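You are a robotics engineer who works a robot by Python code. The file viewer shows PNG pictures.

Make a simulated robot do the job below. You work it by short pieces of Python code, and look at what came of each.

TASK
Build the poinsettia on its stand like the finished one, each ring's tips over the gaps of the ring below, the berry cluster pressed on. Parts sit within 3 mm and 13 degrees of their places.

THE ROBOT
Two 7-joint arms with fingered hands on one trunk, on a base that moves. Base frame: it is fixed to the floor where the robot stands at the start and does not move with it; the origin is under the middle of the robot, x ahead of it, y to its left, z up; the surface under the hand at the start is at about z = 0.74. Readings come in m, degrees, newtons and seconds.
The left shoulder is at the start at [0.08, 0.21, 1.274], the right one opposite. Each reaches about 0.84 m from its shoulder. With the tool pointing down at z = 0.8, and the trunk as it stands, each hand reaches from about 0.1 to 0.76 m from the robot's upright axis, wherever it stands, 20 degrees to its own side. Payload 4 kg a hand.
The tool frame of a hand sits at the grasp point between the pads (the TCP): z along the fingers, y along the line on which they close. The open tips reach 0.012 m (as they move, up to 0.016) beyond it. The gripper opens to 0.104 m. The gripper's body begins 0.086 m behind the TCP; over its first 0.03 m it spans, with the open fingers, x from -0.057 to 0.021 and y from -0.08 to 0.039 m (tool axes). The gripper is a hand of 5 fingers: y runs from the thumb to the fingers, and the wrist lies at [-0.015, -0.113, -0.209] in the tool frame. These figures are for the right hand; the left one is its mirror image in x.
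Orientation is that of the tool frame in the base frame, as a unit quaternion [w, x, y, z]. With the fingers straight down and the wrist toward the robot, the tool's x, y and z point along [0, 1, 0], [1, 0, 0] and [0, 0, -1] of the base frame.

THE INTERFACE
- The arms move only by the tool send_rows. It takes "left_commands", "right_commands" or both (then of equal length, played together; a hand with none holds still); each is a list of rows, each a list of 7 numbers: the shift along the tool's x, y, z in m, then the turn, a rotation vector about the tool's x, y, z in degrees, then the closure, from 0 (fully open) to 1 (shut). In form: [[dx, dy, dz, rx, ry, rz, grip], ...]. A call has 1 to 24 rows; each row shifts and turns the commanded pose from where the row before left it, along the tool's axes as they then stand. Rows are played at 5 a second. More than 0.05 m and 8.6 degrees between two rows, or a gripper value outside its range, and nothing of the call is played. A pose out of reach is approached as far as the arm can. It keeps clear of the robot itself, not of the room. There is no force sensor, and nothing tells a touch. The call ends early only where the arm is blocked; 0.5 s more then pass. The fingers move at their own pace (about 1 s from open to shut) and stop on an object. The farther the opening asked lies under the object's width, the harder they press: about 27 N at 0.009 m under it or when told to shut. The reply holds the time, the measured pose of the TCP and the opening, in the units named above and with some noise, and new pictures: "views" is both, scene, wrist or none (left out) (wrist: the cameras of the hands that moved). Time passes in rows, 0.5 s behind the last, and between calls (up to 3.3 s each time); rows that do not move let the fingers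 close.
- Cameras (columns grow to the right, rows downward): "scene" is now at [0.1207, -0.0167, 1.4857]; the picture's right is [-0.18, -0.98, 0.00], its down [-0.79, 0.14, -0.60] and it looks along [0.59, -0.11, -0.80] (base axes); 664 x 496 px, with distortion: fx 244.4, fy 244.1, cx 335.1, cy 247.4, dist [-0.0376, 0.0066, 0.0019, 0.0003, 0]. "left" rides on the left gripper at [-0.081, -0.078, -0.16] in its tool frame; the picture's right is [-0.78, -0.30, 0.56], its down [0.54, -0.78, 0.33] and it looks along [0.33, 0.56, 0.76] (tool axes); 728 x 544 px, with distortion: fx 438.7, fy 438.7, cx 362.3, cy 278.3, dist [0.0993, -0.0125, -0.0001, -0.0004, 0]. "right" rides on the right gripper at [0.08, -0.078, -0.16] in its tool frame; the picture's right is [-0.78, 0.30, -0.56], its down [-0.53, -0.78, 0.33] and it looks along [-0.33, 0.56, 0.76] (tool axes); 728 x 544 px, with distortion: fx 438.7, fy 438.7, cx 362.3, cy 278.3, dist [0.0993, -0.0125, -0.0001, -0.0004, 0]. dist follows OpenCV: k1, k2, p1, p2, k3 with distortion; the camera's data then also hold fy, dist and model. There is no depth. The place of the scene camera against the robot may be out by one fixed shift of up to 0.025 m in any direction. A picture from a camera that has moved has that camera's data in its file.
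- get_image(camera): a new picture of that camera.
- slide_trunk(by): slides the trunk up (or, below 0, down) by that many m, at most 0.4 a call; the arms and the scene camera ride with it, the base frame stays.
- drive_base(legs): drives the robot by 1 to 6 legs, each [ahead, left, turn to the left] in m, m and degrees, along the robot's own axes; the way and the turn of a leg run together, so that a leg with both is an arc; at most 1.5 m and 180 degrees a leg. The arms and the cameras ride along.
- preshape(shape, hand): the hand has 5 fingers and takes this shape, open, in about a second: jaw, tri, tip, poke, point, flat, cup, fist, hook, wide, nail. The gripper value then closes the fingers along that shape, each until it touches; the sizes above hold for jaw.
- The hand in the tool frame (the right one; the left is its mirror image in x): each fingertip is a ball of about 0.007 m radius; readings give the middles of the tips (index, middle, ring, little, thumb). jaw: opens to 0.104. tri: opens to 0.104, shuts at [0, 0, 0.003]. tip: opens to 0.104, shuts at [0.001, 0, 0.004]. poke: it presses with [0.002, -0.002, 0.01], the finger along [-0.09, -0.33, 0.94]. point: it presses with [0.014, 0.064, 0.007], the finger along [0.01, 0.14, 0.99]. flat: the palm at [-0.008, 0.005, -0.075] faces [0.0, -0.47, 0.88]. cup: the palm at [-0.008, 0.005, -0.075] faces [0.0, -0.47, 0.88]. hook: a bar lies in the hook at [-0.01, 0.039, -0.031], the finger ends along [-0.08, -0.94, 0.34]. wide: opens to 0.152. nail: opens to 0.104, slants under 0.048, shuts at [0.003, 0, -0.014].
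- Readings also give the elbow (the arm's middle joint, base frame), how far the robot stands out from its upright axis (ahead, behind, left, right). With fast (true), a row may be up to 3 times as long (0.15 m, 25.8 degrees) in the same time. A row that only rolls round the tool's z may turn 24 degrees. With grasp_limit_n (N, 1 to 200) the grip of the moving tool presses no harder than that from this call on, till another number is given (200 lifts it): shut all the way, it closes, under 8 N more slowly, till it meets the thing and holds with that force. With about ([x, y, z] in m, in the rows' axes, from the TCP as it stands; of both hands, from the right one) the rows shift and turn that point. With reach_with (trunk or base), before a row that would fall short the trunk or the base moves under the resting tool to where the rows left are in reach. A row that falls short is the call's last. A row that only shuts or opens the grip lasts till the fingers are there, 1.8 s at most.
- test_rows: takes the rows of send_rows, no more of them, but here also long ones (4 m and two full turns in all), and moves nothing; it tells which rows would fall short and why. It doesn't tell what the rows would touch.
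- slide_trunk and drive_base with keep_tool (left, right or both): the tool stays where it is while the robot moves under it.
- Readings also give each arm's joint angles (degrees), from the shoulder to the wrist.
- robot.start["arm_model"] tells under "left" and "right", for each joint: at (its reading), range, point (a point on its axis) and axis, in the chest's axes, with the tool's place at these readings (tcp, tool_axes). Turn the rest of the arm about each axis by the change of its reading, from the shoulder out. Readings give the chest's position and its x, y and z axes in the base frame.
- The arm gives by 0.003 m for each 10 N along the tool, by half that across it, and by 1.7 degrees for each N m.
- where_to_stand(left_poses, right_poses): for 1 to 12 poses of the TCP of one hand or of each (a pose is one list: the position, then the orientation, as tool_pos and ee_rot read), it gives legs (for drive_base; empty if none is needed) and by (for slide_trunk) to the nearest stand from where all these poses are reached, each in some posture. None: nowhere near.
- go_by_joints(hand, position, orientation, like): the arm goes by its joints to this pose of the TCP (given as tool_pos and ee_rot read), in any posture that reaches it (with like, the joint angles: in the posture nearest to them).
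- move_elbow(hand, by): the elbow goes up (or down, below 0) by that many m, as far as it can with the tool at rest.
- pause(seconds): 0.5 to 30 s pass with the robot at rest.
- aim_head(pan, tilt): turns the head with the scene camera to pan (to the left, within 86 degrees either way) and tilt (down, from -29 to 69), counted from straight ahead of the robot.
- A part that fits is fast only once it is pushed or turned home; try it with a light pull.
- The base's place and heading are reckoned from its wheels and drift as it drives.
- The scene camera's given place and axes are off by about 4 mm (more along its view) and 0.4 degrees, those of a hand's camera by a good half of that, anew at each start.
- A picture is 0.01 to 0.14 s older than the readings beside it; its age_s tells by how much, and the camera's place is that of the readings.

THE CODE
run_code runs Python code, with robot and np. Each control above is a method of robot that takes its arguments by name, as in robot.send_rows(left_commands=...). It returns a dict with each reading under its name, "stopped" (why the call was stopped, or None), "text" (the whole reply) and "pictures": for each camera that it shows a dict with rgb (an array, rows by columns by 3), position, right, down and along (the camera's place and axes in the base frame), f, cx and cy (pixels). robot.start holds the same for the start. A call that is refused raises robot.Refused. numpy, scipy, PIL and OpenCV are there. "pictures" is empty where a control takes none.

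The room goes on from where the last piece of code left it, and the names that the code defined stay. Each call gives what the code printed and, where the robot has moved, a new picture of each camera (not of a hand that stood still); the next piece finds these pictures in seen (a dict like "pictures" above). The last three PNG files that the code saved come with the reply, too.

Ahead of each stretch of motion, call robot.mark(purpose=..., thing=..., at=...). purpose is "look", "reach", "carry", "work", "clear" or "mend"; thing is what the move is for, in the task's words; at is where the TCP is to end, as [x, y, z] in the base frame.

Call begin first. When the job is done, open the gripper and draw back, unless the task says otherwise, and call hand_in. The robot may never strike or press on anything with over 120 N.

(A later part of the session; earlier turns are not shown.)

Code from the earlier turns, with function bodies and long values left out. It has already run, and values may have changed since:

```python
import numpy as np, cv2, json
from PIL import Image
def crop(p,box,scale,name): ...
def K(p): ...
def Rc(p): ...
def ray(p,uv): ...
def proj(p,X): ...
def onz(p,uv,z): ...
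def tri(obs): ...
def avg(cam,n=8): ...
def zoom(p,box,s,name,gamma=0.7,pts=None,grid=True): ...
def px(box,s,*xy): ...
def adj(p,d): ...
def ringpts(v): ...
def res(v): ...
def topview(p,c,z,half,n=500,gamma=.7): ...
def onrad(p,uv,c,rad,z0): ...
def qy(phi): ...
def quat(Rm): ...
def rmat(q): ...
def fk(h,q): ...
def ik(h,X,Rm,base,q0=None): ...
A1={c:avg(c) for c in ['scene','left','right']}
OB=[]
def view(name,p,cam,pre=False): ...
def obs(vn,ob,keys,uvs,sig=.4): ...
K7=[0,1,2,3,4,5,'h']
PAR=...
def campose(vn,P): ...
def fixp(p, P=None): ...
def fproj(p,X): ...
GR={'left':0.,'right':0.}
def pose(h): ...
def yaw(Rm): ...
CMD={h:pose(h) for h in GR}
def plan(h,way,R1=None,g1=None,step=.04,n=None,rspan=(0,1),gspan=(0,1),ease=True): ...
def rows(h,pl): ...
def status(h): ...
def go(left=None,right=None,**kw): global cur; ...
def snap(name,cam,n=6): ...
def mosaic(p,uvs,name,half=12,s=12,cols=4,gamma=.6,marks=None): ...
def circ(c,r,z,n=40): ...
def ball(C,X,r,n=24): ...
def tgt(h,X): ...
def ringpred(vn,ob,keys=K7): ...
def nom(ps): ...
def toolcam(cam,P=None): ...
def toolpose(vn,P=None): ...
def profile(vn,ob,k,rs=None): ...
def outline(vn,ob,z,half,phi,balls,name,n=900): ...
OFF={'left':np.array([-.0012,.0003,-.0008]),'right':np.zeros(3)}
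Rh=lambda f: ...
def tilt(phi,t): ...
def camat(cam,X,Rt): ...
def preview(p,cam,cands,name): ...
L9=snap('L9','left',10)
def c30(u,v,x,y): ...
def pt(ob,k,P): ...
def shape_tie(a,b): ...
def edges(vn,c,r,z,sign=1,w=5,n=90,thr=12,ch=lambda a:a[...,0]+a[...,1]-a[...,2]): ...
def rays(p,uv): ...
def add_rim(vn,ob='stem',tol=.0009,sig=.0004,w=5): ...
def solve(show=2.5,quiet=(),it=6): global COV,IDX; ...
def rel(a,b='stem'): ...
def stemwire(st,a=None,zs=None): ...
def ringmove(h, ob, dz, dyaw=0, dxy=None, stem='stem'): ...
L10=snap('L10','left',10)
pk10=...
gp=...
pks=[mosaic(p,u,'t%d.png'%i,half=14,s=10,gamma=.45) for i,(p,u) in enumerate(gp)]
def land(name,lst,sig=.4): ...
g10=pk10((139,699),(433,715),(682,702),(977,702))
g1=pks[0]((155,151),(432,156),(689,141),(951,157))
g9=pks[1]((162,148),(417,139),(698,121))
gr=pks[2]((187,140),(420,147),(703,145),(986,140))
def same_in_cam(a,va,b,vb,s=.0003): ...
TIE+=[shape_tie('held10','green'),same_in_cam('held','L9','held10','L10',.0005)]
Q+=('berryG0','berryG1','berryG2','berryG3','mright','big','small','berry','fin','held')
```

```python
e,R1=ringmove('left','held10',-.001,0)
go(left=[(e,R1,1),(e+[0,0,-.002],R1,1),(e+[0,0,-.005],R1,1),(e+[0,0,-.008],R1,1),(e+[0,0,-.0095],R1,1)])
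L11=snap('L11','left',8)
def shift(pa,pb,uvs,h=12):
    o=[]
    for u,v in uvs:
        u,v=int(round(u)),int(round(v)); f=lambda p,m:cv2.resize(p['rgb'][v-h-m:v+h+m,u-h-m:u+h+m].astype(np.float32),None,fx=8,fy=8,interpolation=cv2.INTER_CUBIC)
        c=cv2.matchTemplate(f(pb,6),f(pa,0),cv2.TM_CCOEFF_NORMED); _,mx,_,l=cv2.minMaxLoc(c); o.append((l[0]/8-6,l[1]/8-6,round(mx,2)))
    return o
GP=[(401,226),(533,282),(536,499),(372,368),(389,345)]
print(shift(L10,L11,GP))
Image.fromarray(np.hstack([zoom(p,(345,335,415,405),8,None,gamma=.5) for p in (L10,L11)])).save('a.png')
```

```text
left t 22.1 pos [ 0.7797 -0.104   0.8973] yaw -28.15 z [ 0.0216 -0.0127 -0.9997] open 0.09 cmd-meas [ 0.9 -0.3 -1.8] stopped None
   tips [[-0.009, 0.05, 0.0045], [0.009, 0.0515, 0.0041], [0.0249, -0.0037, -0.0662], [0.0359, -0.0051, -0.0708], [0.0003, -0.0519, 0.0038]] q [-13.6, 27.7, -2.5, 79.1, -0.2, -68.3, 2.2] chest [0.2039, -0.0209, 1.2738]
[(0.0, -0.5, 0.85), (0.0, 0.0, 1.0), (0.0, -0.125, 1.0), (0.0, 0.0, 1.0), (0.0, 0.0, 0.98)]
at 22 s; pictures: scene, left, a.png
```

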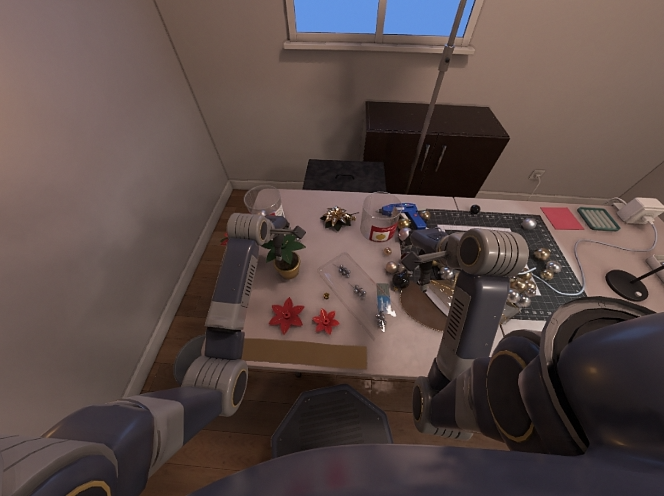

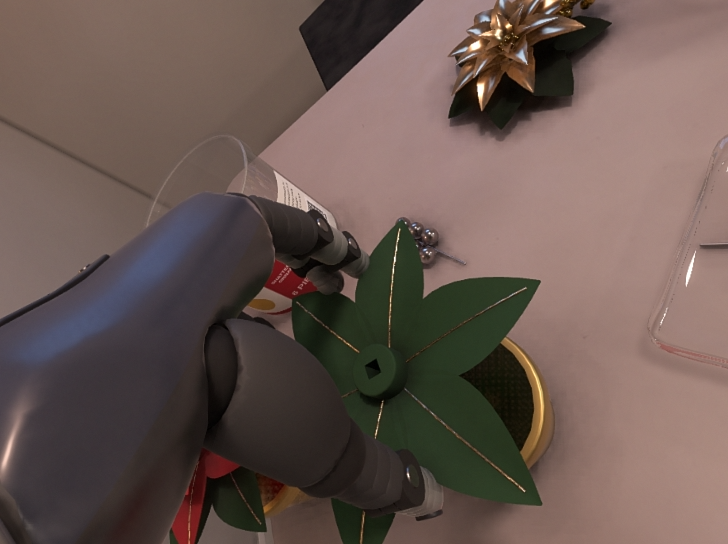

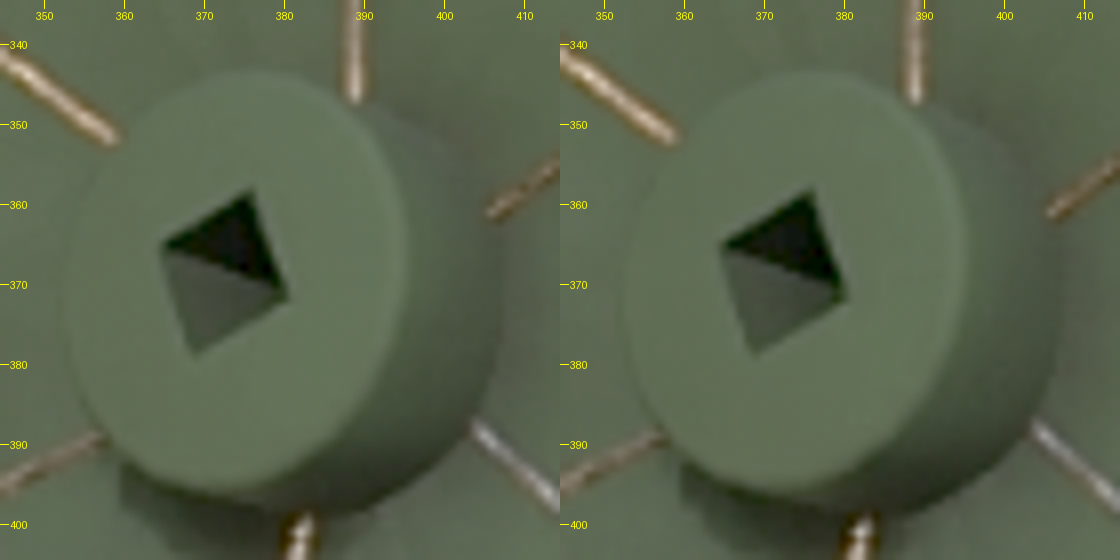

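```python
def down(h,zs,dxy=(0,0),g=None):
    e,R1=CMD[h]; return [(e+[dxy[0],dxy[1],-z/1000],R1,GR[h] if g is None else g) for z in zs]
go(left=down('left',[2,5,7.5,9]))
L12=snap('L12','left',8)
print(shift(L10,L12,GP))
Image.fromarray(np.hstack([zoom(p,(345,335,415,405),8,None,gamma=.5) for p in (L11,L12)])).save('a.png')
```

```text
left t 23.2 pos [ 0.7817 -0.1041  0.888 ] yaw -28.15 z [ 0.0216 -0.0127 -0.9997] open 0.09 cmd-meas [-1.1 -0.2 -1.5] stopped None
   tips [[-0.009, 0.05, 0.0045], [0.009, 0.0515, 0.0041], [0.0249, -0.0037, -0.0662], [0.0359, -0.0051, -0.0708], [0.0003, -0.0519, 0.0038]] q [-13.7, 27.2, -2.5, 77.9, -0.3, -66.6, 2.3] chest [0.2039, -0.0207, 1.2738]
[(1.125, -3.5, 0.76), (-0.125, 1.0, 0.99), (-0.5, 0.5, 0.99), (-0.25, 0.0, 0.71), (-0.25, 0.125, 0.88)]
at 23 s; pictures: scene, left, a.png
```

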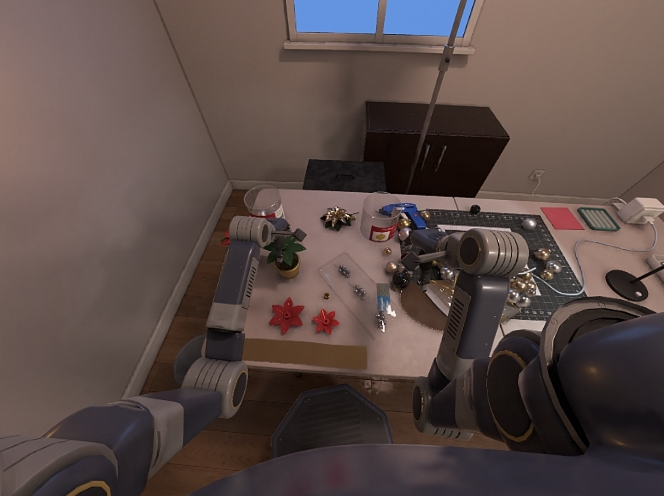

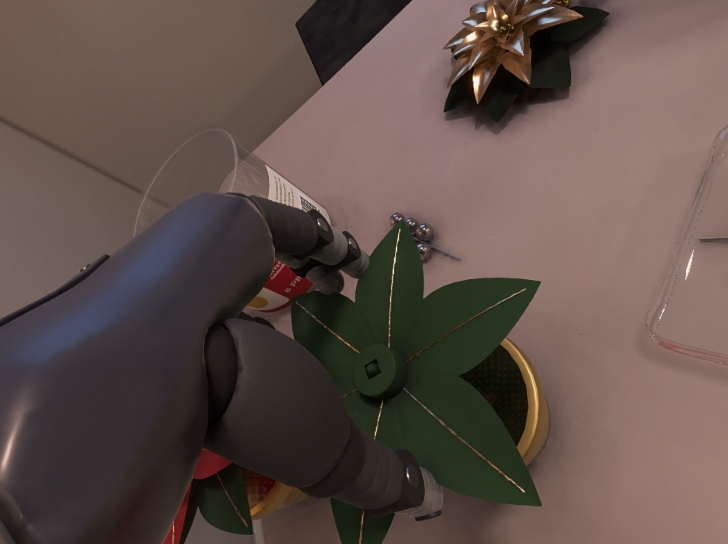

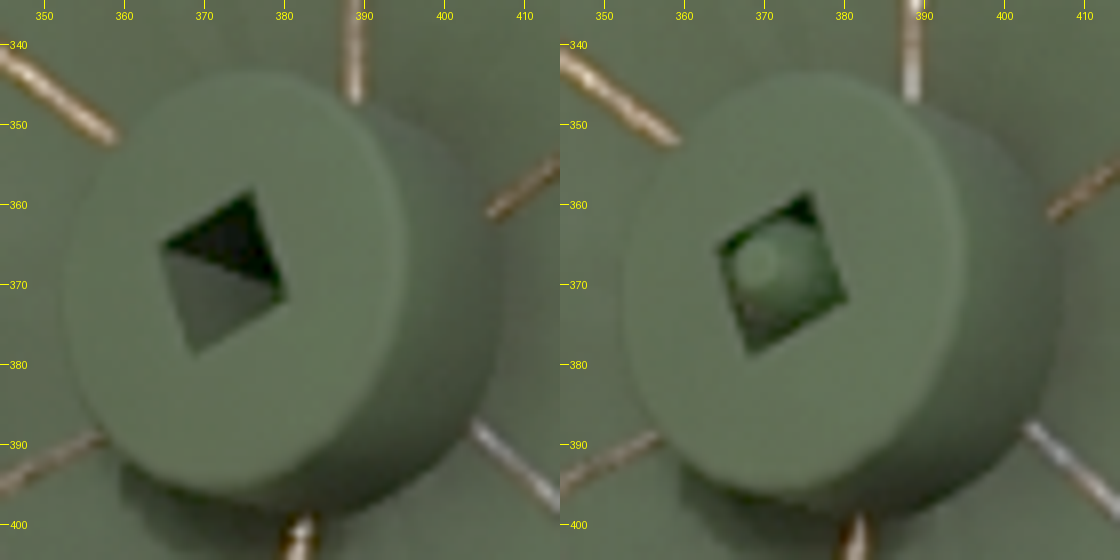

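```python
e,R1=ringmove('left','held10',0,-1.0,dxy=(.00035,-.0002))
go(left=[(e+[0,0,-z/1000],R1,1) for z in (.5,2,4,6.5,9)])
L13=snap('L13','left',8)
print(shift(L10,L13,GP))
Image.fromarray(np.hstack([zoom(p,(345,335,415,405),8,None,gamma=.5) for p in (L12,L13)])).save('a.png')
```

```text
left t 24.5 pos [ 0.7815 -0.1048  0.8803] yaw -29.33 z [ 0.0187 -0.0122 -0.9997] open 0.0904 cmd-meas [-0.6  0.2 -2.8] stopped None
   tips [[-0.0078, 0.0504, 0.0036], [0.009, 0.0515, 0.0041], [0.0249, -0.0037, -0.0662], [0.0359, -0.0051, -0.0708], [0.0003, -0.0519, 0.0038]] q [-13.4, 26.9, -2.6, 76.7, 0.6, -65.1, 1.0] chest [0.204, -0.0207, 1.2738]
[(-1.0, 0.75, 0.64), (-0.875, -0.25, 0.99), (0.625, -1.125, 0.99), (-0.125, 0.125, 0.57), (-0.5, -0.625, 0.89)]
at 25 s; pictures: scene, left, a.png
```

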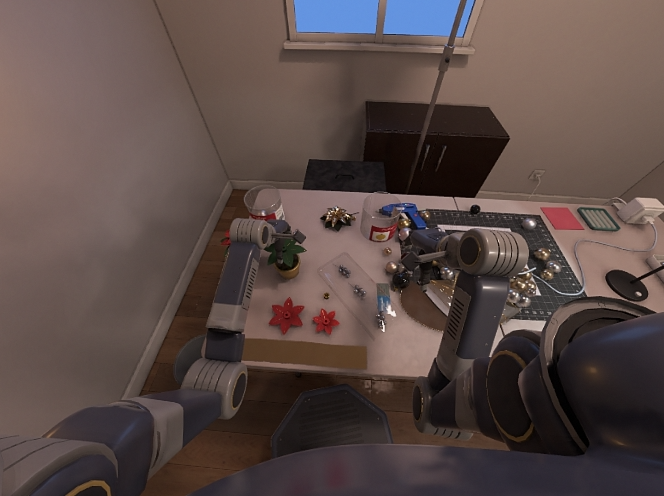

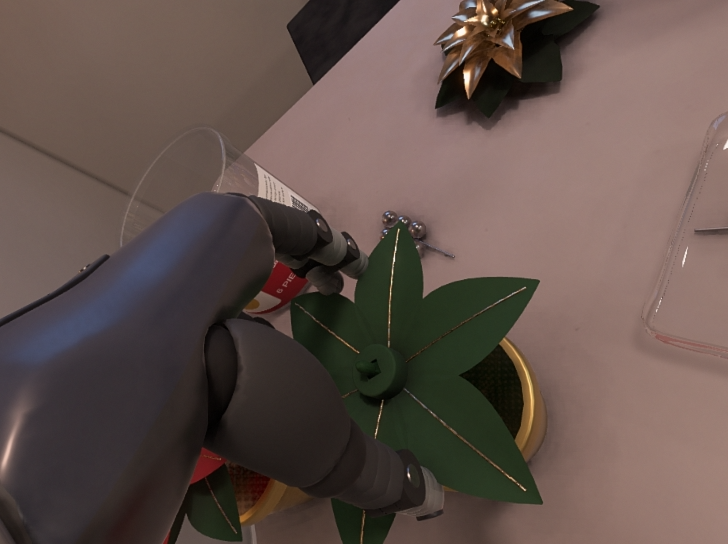

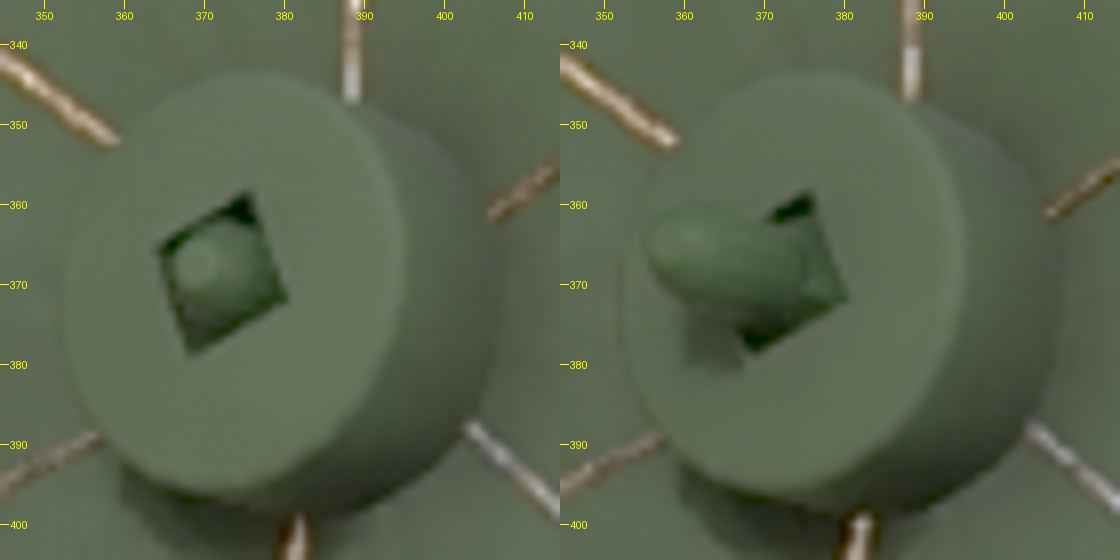

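```python
e,R1=ringmove('left','held10',0,.3,dxy=(0,0))
go(left=[(e+[0,0,-z/1000],R1,1) for z in (3,8,14,20,24,26.5,27.5)])
L14=snap('L14','left',8)
print(shift(L13,L14,GP))
zoom(L14,(310,320,420,410),9,'a.png',gamma=.5)
```

```text
left t 26.2 pos [ 0.7819 -0.1058  0.8521] yaw -29.33 z [ 0.0194 -0.0095 -0.9998] open 0.0912 cmd-meas [-1.   1.3 -2.1] stopped None
   tips [[-0.0086, 0.0505, 0.004], [0.009, 0.0515, 0.0041], [0.0249, -0.0037, -0.0662], [0.0359, -0.0051, -0.0708], [0.0005, -0.0514, 0.0049]] q [-13.4, 25.5, -2.7, 73.0, 0.6, -60.1, 1.0] chest [0.2038, -0.0208, 1.2738]
[(1.125, 0.25, 0.59), (0.375, 2.125, 0.99), (-2.125, 2.875, 0.99), (-0.25, 0.5, 0.87), (0.0, 1.0, 0.98)]
at 26 s; pictures: scene, left, a.png
```

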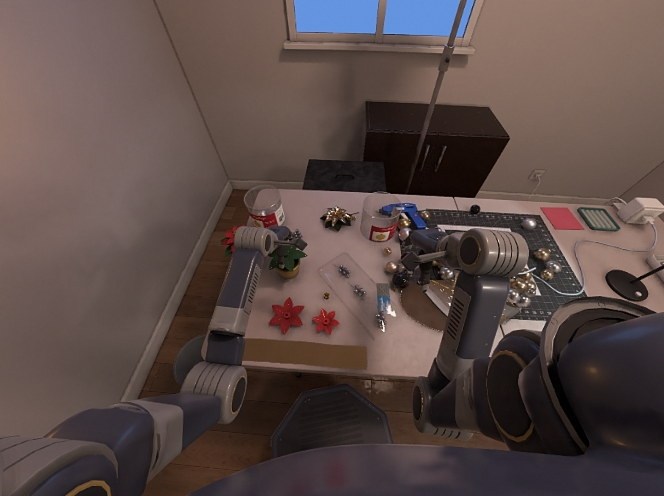

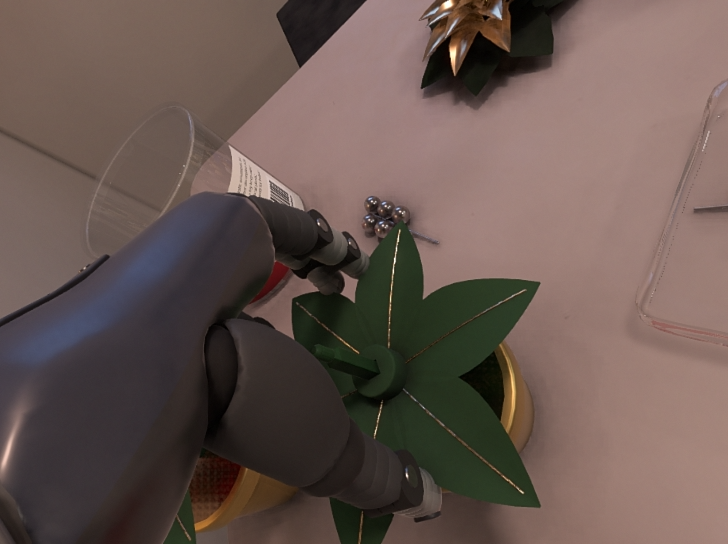

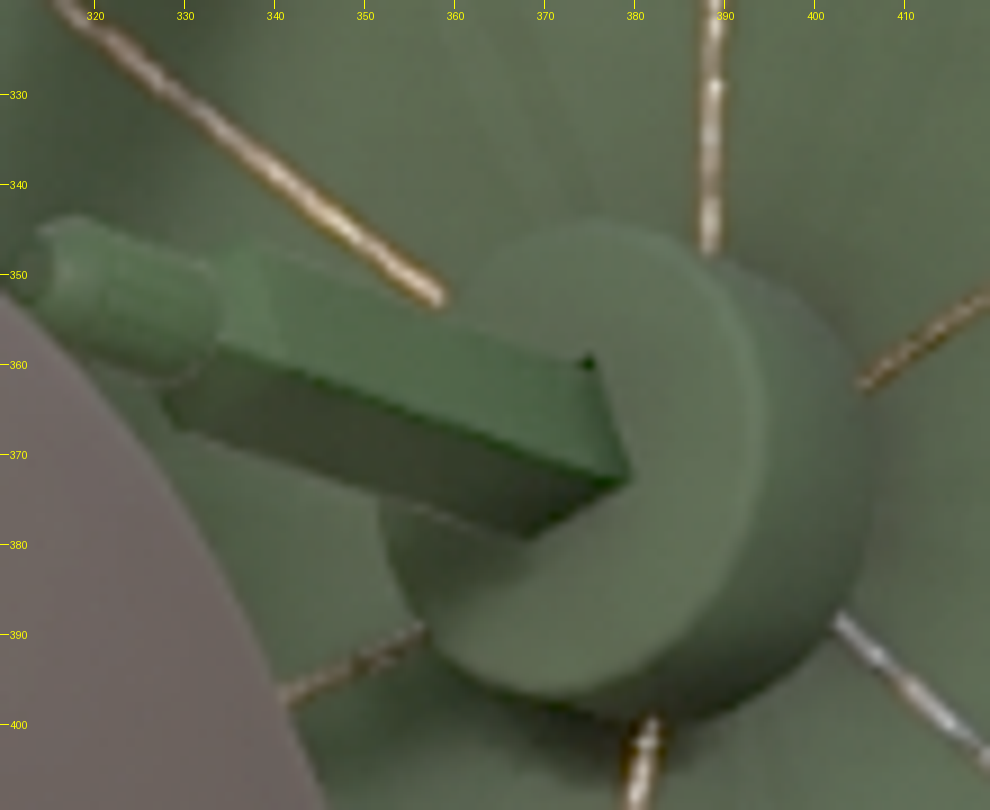

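```python
PAR['vL14']=np.zeros(6)
LM=['berryW1','berryW2','berryG0','berryG2','berryG3']
C=campose('L14',PAR)
pk14=mosaic(L14,[(401,221),(540,281),(540,507),(292,298),(372,369),(320,351)]+[fproj(C,PAR[k])[0] for k in LM],'a.png',half=14,s=10)
```

```text
at 26 s; pictures: a.png
```

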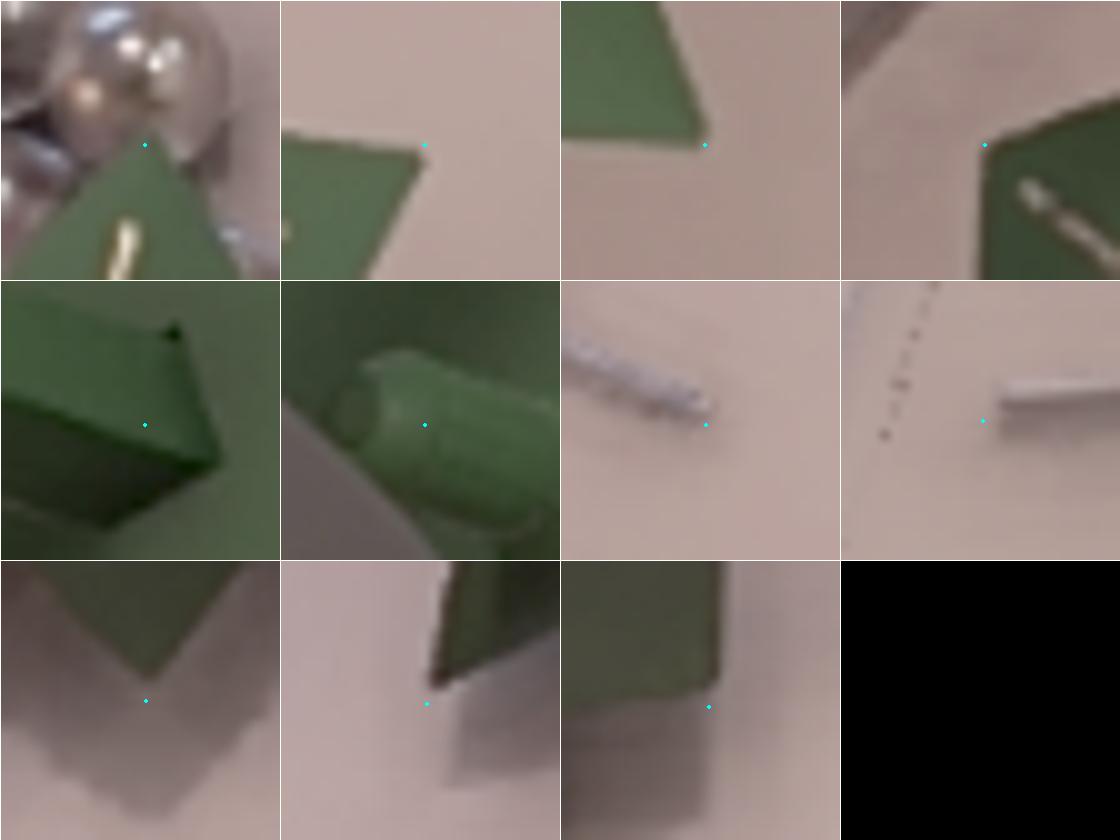

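```python
PAR['held14']=PAR['held10'].copy(); PAR['held14'][2:4]-=.056
obs('L14','held14',[0,1,2,5,'h'],pk14((150,126),(428,153),(712,147),(983,148),(141,426)),.35)
for k,u in zip(LM,pk14((712,407),(999,399),(149,683),(430,692),(718,686))): obs('L14',k,['c'],[u],.6 if 'W' in k else .4)
PAR['stem2']=PAR['stem'].copy()
obs('L14','stem2',['top'],pk14((393,412)),.5)
def stemtie(a,b='stem'): return lambda P:(P[a][2:]-P[b][2:])/np.array([.0001,.0001,.0001,.01,.0001])
TIE+=[shape_tie('held14','green'),same_in_cam('held','L9','held14','L14',.001),stemtie('stem2')]
print(len(add_rim('L14','stem2')))
Q+=('held10',)
solve(quiet=[q for q in Q if q!='fin']); rel('held14','stem2'); print(toolpose('L14')[0],CMD['left'][0]); print('fin green hub top',PAR['fin'][2]+PAR['green'][3]-PAR['green'][2])
```

```text
12
chi2 251.5 659
mleft [-0.0005  0.      0.0036 -0.0015  0.0004  0.0028] sd [0.3 0.3 1.1 1.1 1.2 1.4] 
stem [ 0.7771 -0.1031  0.8087  0.8408  0.8905 -0.5323  0.0029] sd [ 0.8  0.4  1.2  1.1  1.  34.7  0.1] -30.5
fin [0.8872 0.0184 0.8463 0.8992 0.0742 0.0366] sd [1.  0.5 1.  1.3 0.2 4.1] 2.1
rim [-0.      0.0397] sd [0.5 0.1] 
held14 [ 0.7771 -0.1036  0.847   0.8551  0.0742 -1.0409 -0.0067  0.0013] sd [0.9 0.4 1.2 1.2 0.2 2.3 4.6 3.4] -59.6
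stem2 [ 0.7774 -0.1036  0.8087  0.8408  0.8905 -0.5323  0.0029] sd [ 0.9  0.5  1.2  1.1  1.1 36.1  0.1] -30.5
  res ('L3', 'green', 1) [-0.5111 -1.0089]
held14 - stem mm [-0.28 -0.03] sd [0.33 0.18] hub top over pin ball -35.4 tilt [-0.39  0.07]
[ 0.7816 -0.1057  0.8526] [ 0.7809 -0.1045  0.85  ]
fin green hub top 0.8543350007608833
at 26 s; pictures: none, as the robot has not moved
```

```python
robot.mark(purpose="clear",thing="green leaf ring",at=[0.775,-0.102,0.92])
p0,R0=CMD['left']
go(left=[(p0,R0,0.0)]+[(p0+[0,0,z],R0,0) for z in (.004,.016,.036,.058,.068)])
L15=snap('L15','left',8)
zoom(L15,(280,200,620,544),3,'a.png',gamma=.6)
```

```text
left t 28.9 pos [ 0.7802 -0.1044  0.9189] yaw -29.23 z [ 0.0197 -0.0139 -0.9997] open 0.1015 cmd-meas [ 0.7 -0.1 -0.9] stopped None
   tips [[-0.0092, 0.0582, 0.0026], [0.0081, 0.059, 0.0038], [0.0246, -0.0072, -0.0556], [0.0358, -0.0078, -0.0622], [0.0001, -0.059, 0.0024]] q [-13.2, 29.3, -2.6, 81.3, 0.8, -72.1, 1.0] chest [0.2039, -0.0208, 1.2738]
at 29 s; pictures: scene, left, a.png
```

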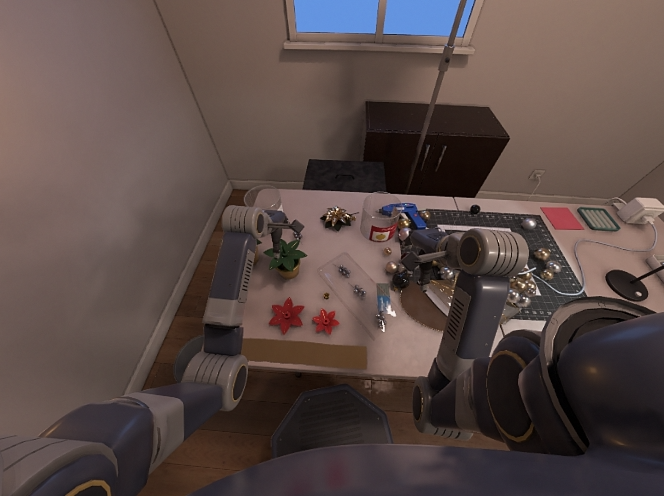

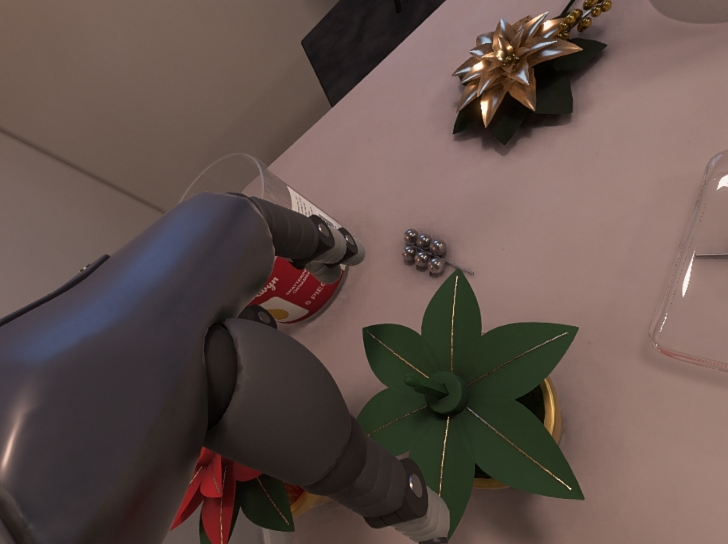

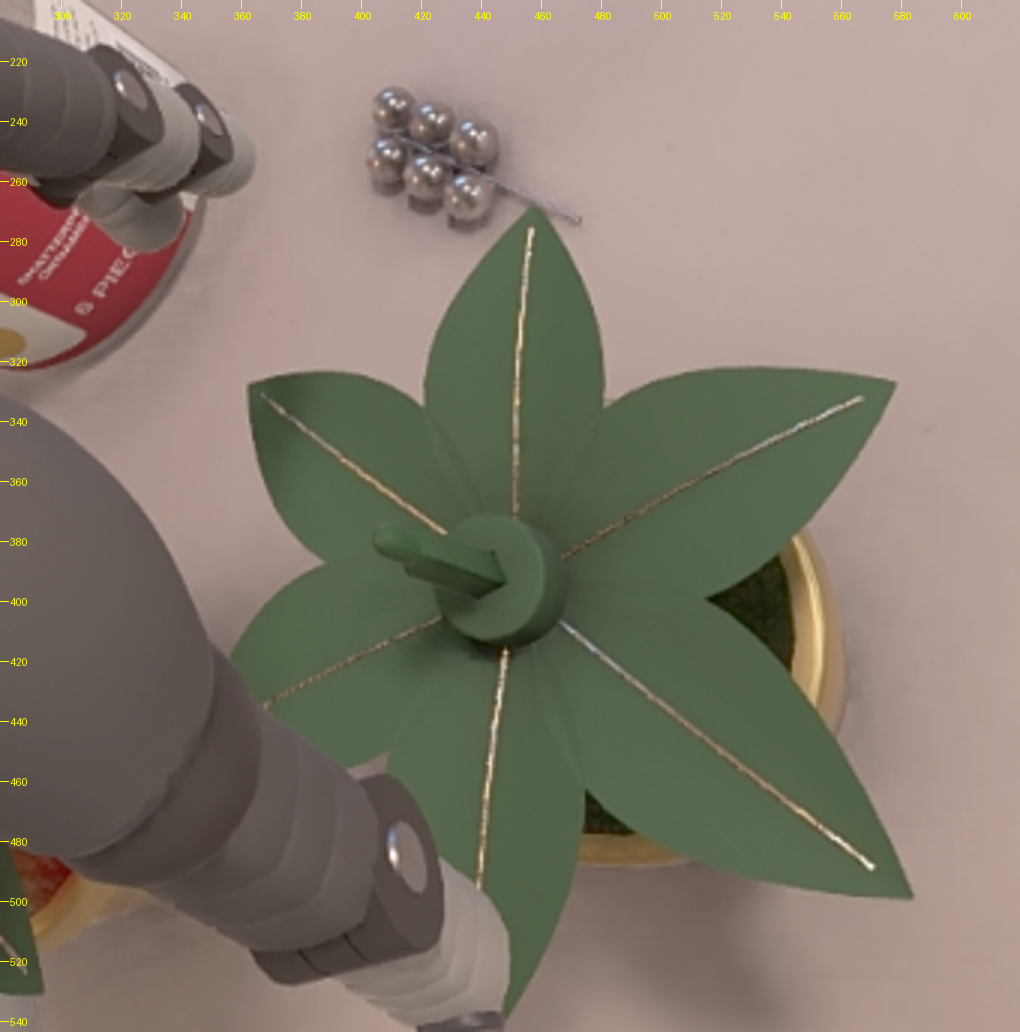

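```python
OFF['left']=np.array([-.0004,.0002,-.0012])
b=PAR['big']; ph=np.degrees(b[5])-30; yv=np.array([np.cos(np.radians(ph)),np.sin(np.radians(ph))]); Xb=np.r_[b[:2]+.0037*yv,b[3]-.0012]; print(ph,Xb)
robot.mark(purpose="reach",thing="large red petal ring",at=[float(x) for x in Xb])
e=Xb+OFF['left']
pl=plan('left',[[.72,-.084,.925],[.645,-.056,.895],e+[0,0,.075],e+[0,0,.03],e],tilt(ph,-1),.1,step=.035,rspan=(0.05,.7),gspan=(0,.6))
print(len(pl),np.array([q[0] for q in pl]))
go(left=pl)
L16=snap('L16','left',6)
zoom(L16,(260,200,600,544),3,'a.png')
```

```text
-55.9456399683093 [ 0.621  -0.0462  0.7533]
13 [[ 0.7761 -0.103   0.9194]
 [ 0.7626 -0.0986  0.9224]
 [ 0.7425 -0.0918  0.9245]
 [ 0.7176 -0.0832  0.925 ]
 [ 0.6869 -0.0719  0.9189]
 [ 0.6565 -0.0605  0.9044]
 [ 0.6373 -0.0529  0.8843]
 [ 0.6241 -0.0475  0.8514]
 [ 0.6206 -0.046   0.8196]
 [ 0.6206 -0.046   0.7925]
 [ 0.6206 -0.046   0.7711]
 [ 0.6206 -0.046   0.7572]
 [ 0.6206 -0.046   0.7521]]
left t 32.0 pos [ 0.6214 -0.0459  0.7532] yaw -55.92 z [ 0.0123 -0.013  -0.9998] open 0.0911 cmd-meas [-0.8 -0.1 -1.1] stopped None
   tips [[-0.0078, 0.0539, 0.0041], [0.0078, 0.0537, 0.0038], [0.0246, -0.0072, -0.0556], [0.0358, -0.0078, -0.0622], [-0.0001, -0.0544, 0.0023]] q [-7.9, -4.5, -1.8, 87.6, 24.3, -51.9, -41.9] chest [0.204, -0.0189, 1.2744]
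at 32 s; pictures: scene, left, a.png
```

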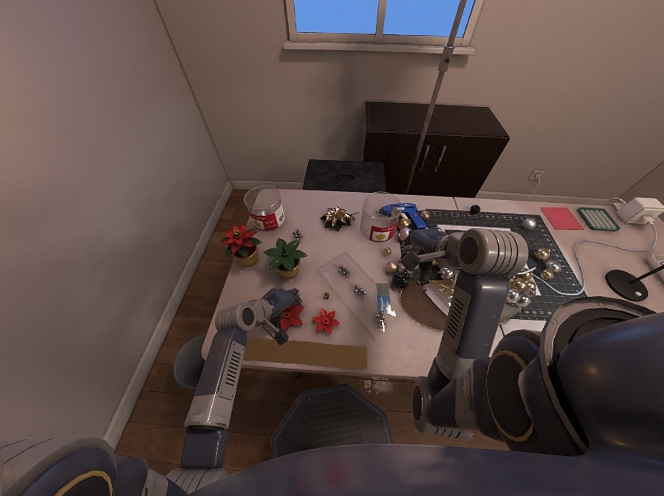

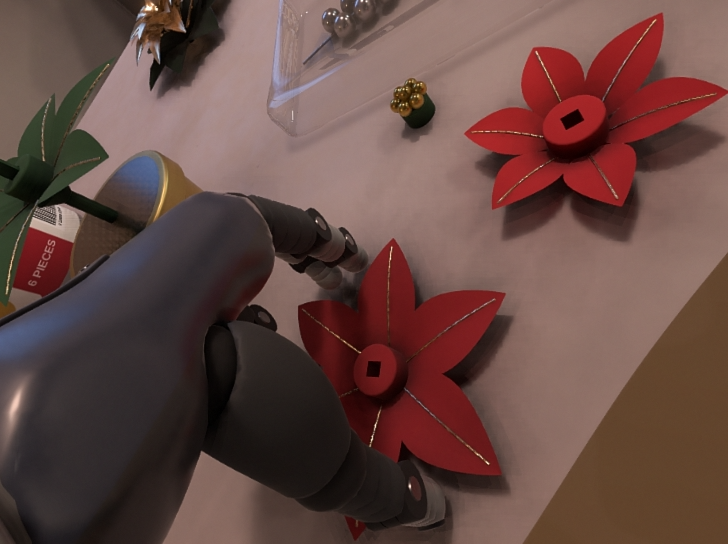

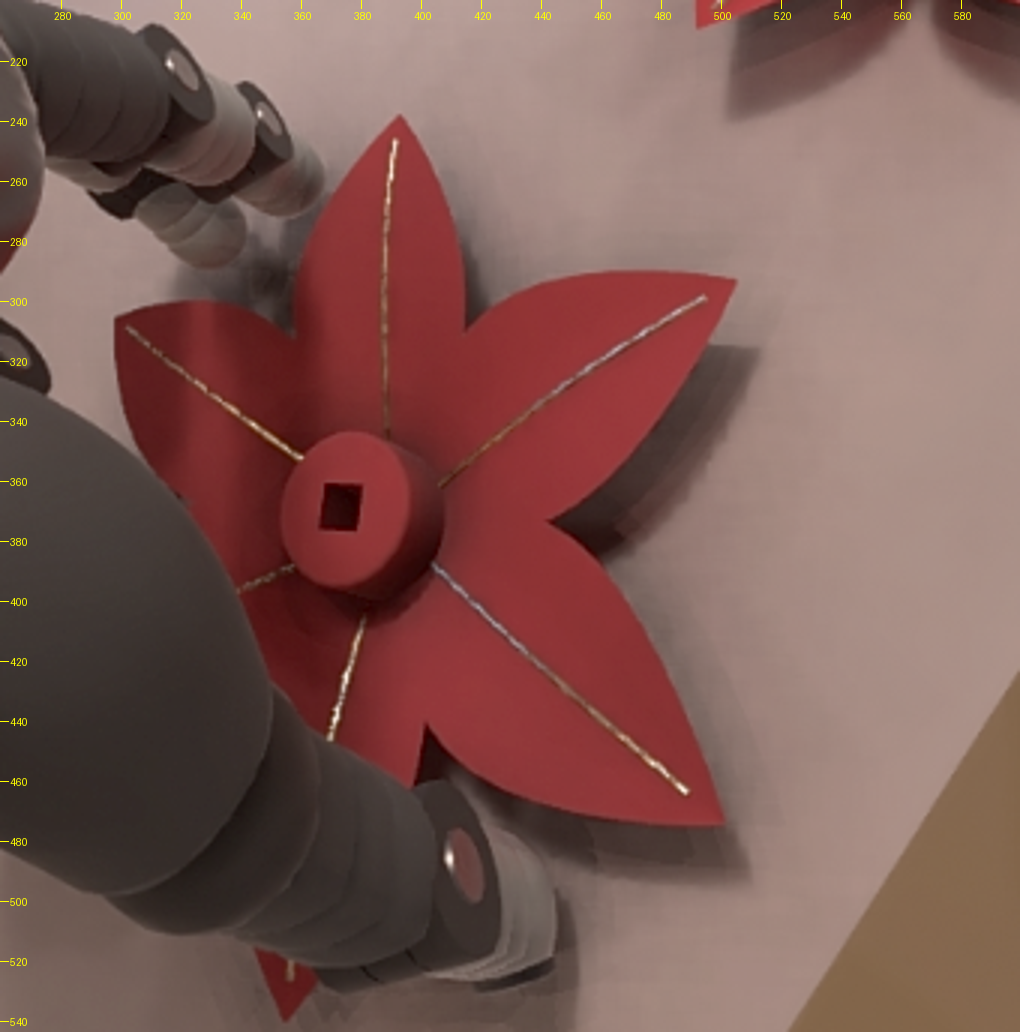

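```python
e,R1=CMD['left']
go(left=[(e,R1,1)],grasp_limit_n=10)
L17=snap('L17','left',4)
robot.mark(purpose="carry",thing="large red petal ring",at=[0.781,-0.104,0.867])
go(left=[(e+[0,0,z],R1,1) for z in (.004,.012,.024,.036)])
L18=snap('L18','left',8)
BP=[(392,245),(498,296),(495,469),(373,368),(303,309)]
print(shift(L16,L17,BP),shift(L17,L18,BP))
zoom(L18,(260,200,600,544),3,'a.png')
zoom(L16,(0,40,220,320),4,'b.png',gamma=.5)
```

```text
left t 33.3 pos [ 0.6212 -0.0464  0.7532] yaw -55.92 z [ 0.0123 -0.013  -0.9998] open 0.0742 cmd-meas [-0.6  0.4 -1.1] stopped None
   tips [[-0.0082, 0.0444, 0.0038], [0.0072, 0.045, 0.004], [0.0247, -0.0067, -0.0606], [0.0367, -0.008, -0.0656], [0.0, -0.0428, 0.003]] q [-7.9, -4.4, -1.9, 87.6, 24.2, -51.9, -41.8] chest [0.204, -0.0188, 1.2744]
left t 34.5 pos [ 0.6206 -0.0454  0.7883] yaw -55.92 z [ 0.0123 -0.013  -0.9998] open 0.0729 cmd-meas [-0.  -0.6 -0.2] stopped None
   tips [[-0.0082, 0.0444, 0.0038], [0.008, 0.0432, 0.0049], [0.0255, -0.0059, -0.065], [0.0373, -0.0054, -0.0698], [0.0, -0.0428, 0.003]] q [-7.9, -4.4, -1.9, 94.4, 22.2, -58.1, -38.4] chest [0.2039, -0.0188, 1.2744]
[(0.0, -3.625, 0.99), (-0.125, -2.0, 0.99), (-2.125, -3.875, 0.95), (-1.0, -4.0, 1.0), (-1.25, -4.875, 0.99)] [(-0.25, 0.875, 0.97), (1.25, 1.25, 0.97), (1.875, 0.625, 0.89), (0.0, 1.0, 1.0), (-2.125, 0.625, 0.99)]
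at 35 s; pictures: scene, left, a.png, b.png
```

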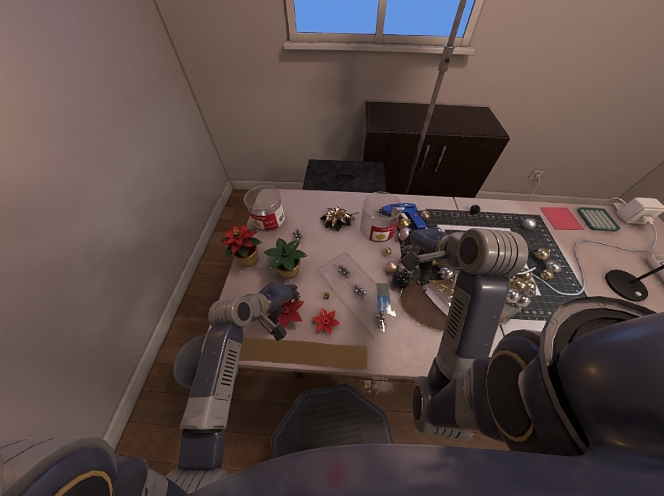

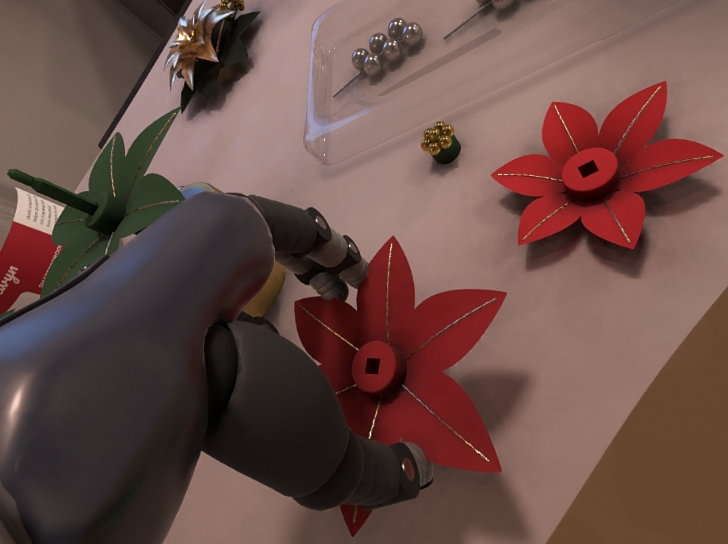

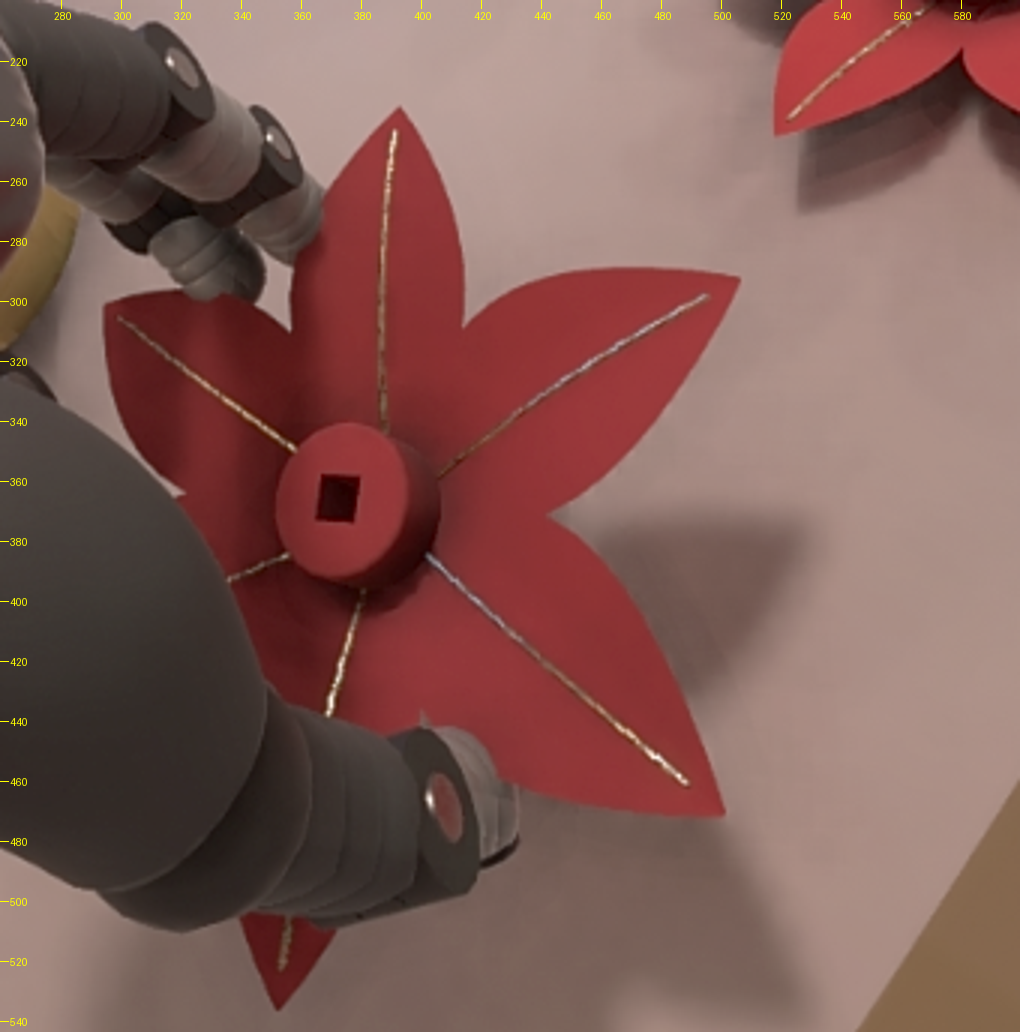

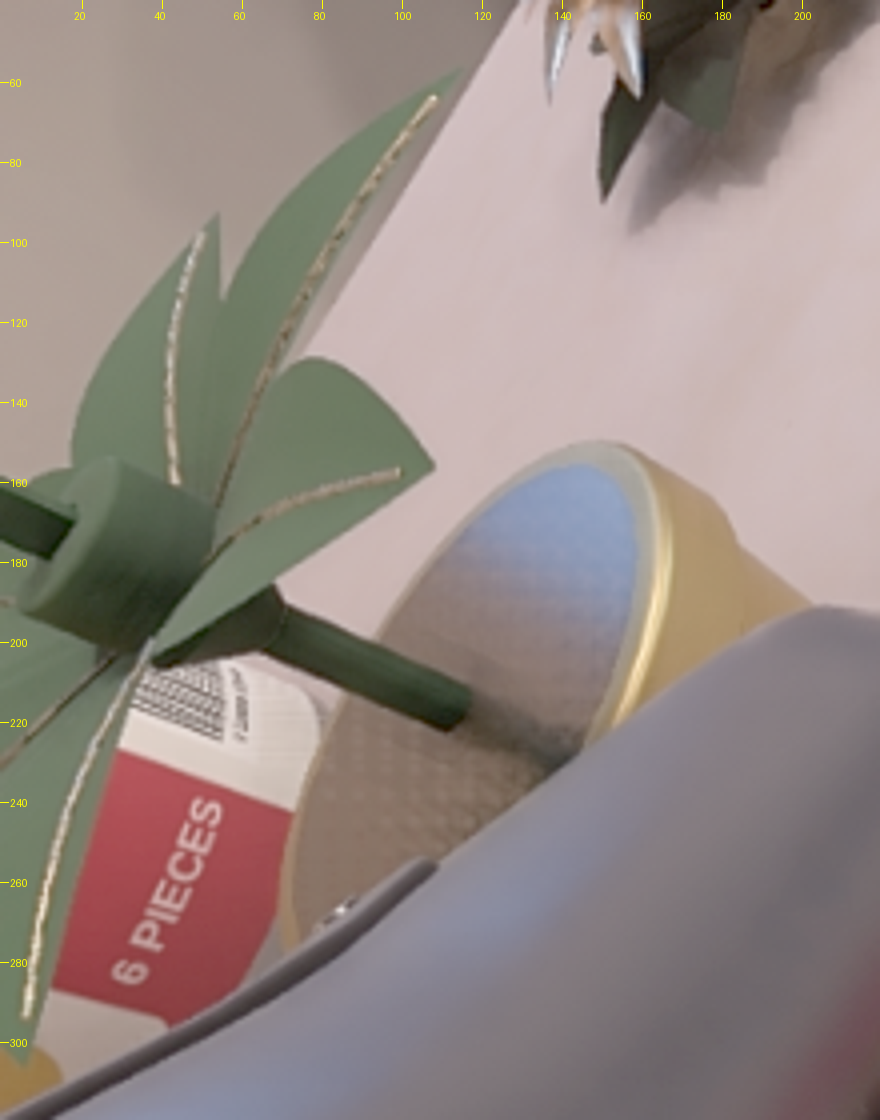

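```python
PAR['heldG']=PAR['held14'].copy()
for vn in ('L15','L16','L18'): PAR['v'+vn]=np.zeros(6)
def sheet(vn,items,name,cols=5,half=12,s=10,gamma=.6):
    C=campose(vn,PAR); uv=[fproj(C,pt(ob,k,PAR))[0] for ob,k in items]
    keep=[i for i,u in enumerate(uv) if 0<u[0]<728 and 0<u[1]<544]; it=[items[i] for i in keep]
    print(vn,list(enumerate(it))); pk=mosaic(C,[uv[i] for i in keep],name,half=half,s=s,cols=cols,gamma=gamma); n=2*half*s
    def add(*xy,sig=.35):
        for x,y in xy:
            ob,k=it[int(y//n)*cols+int(x//n)]; obs(vn,ob,[k],pk((x,y)),.6 if ('W' in ob or ob=='berry') else sig)
    return add
LMI=[(k,'c') for k in ['berryW1','berryW2','berryG0','berryG1','berryG2','berryG3']]
a15=sheet('L15',[('heldG',k) for k in (0,1,2,3,5,'h')]+[('stem2','top'),('fin',3)]+LMI,'a.png')
a16=sheet('L16',[('heldG',k) for k in (0,1,2,3,'h')]+[('big',k) for k in (0,1,2,3,4,'h')]+[('small',k) for k in K7]+[('berry','c'),('berryW2','c'),('berryG2','c')],'b.png')
PAR['heldB']=np.r_[PAR['big'],0,0]; PAR['heldB'][2:4]+=.036; PAR['heldB'][:2]+=[.0008,-.0012]
a18=sheet('L18',[('heldG',k) for k in (0,1,2,'h')]+[('stem2','top')]+[('heldB',k) for k in (0,1,2,3,4,'h')]+[('small',k) for k in K7]+[('berry','c'),('berryW2','c'),('berryG2','c')],'c.png')
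```

```text
L15 [(0, ('heldG', 0)), (1, ('heldG', 1)), (2, ('heldG', 2)), (3, ('heldG', 5)), (4, ('heldG', 'h')), (5, ('stem2', 'top')), (6, ('fin', 3)), (7, ('berryW1', 'c')), (8, ('berryW2', 'c')), (9, ('berryG0', 'c')), (10, ('berryG1', 'c')), (11, ('berryG2', 'c')), (12, ('berryG3', 'c'))]
L16 [(0, ('heldG', 0)), (1, ('heldG', 1)), (2, ('heldG', 2)), (3, ('heldG', 3)), (4, ('heldG', 'h')), (5, ('big', 0)), (6, ('big', 1)), (7, ('big', 2)), (8, ('big', 3)), (9, ('big', 4)), (10, ('big', 'h')), (11, ('small', 0)), (12, ('small', 1)), (13, ('small', 2)), (14, ('small', 3)), (15, ('small', 5)), (16, ('small', 'h')), (17, ('berry', 'c')), (18, ('berryW2', 'c')), (19, ('berryG2', 'c'))]
L18 [(0, ('heldG', 0)), (1, ('heldG', 1)), (2, ('heldG', 2)), (3, ('heldG', 'h')), (4, ('stem2', 'top')), (5, ('heldB', 0)), (6, ('heldB', 1)), (7, ('heldB', 2)), (8, ('heldB', 3)), (9, ('heldB', 4)), (10, ('heldB', 'h')), (11, ('small', 0)), (12, ('small', 1)), (13, ('small', 2)), (14, ('small', 3)), (15, ('small', 4)), (16, ('small', 5)), (17, ('small', 'h')), (18, ('berry', 'c')), (19, ('berryW2', 'c')), (20, ('berryG2', 'c'))]
at 35 s; pictures: a.png, b.png, c.png
```

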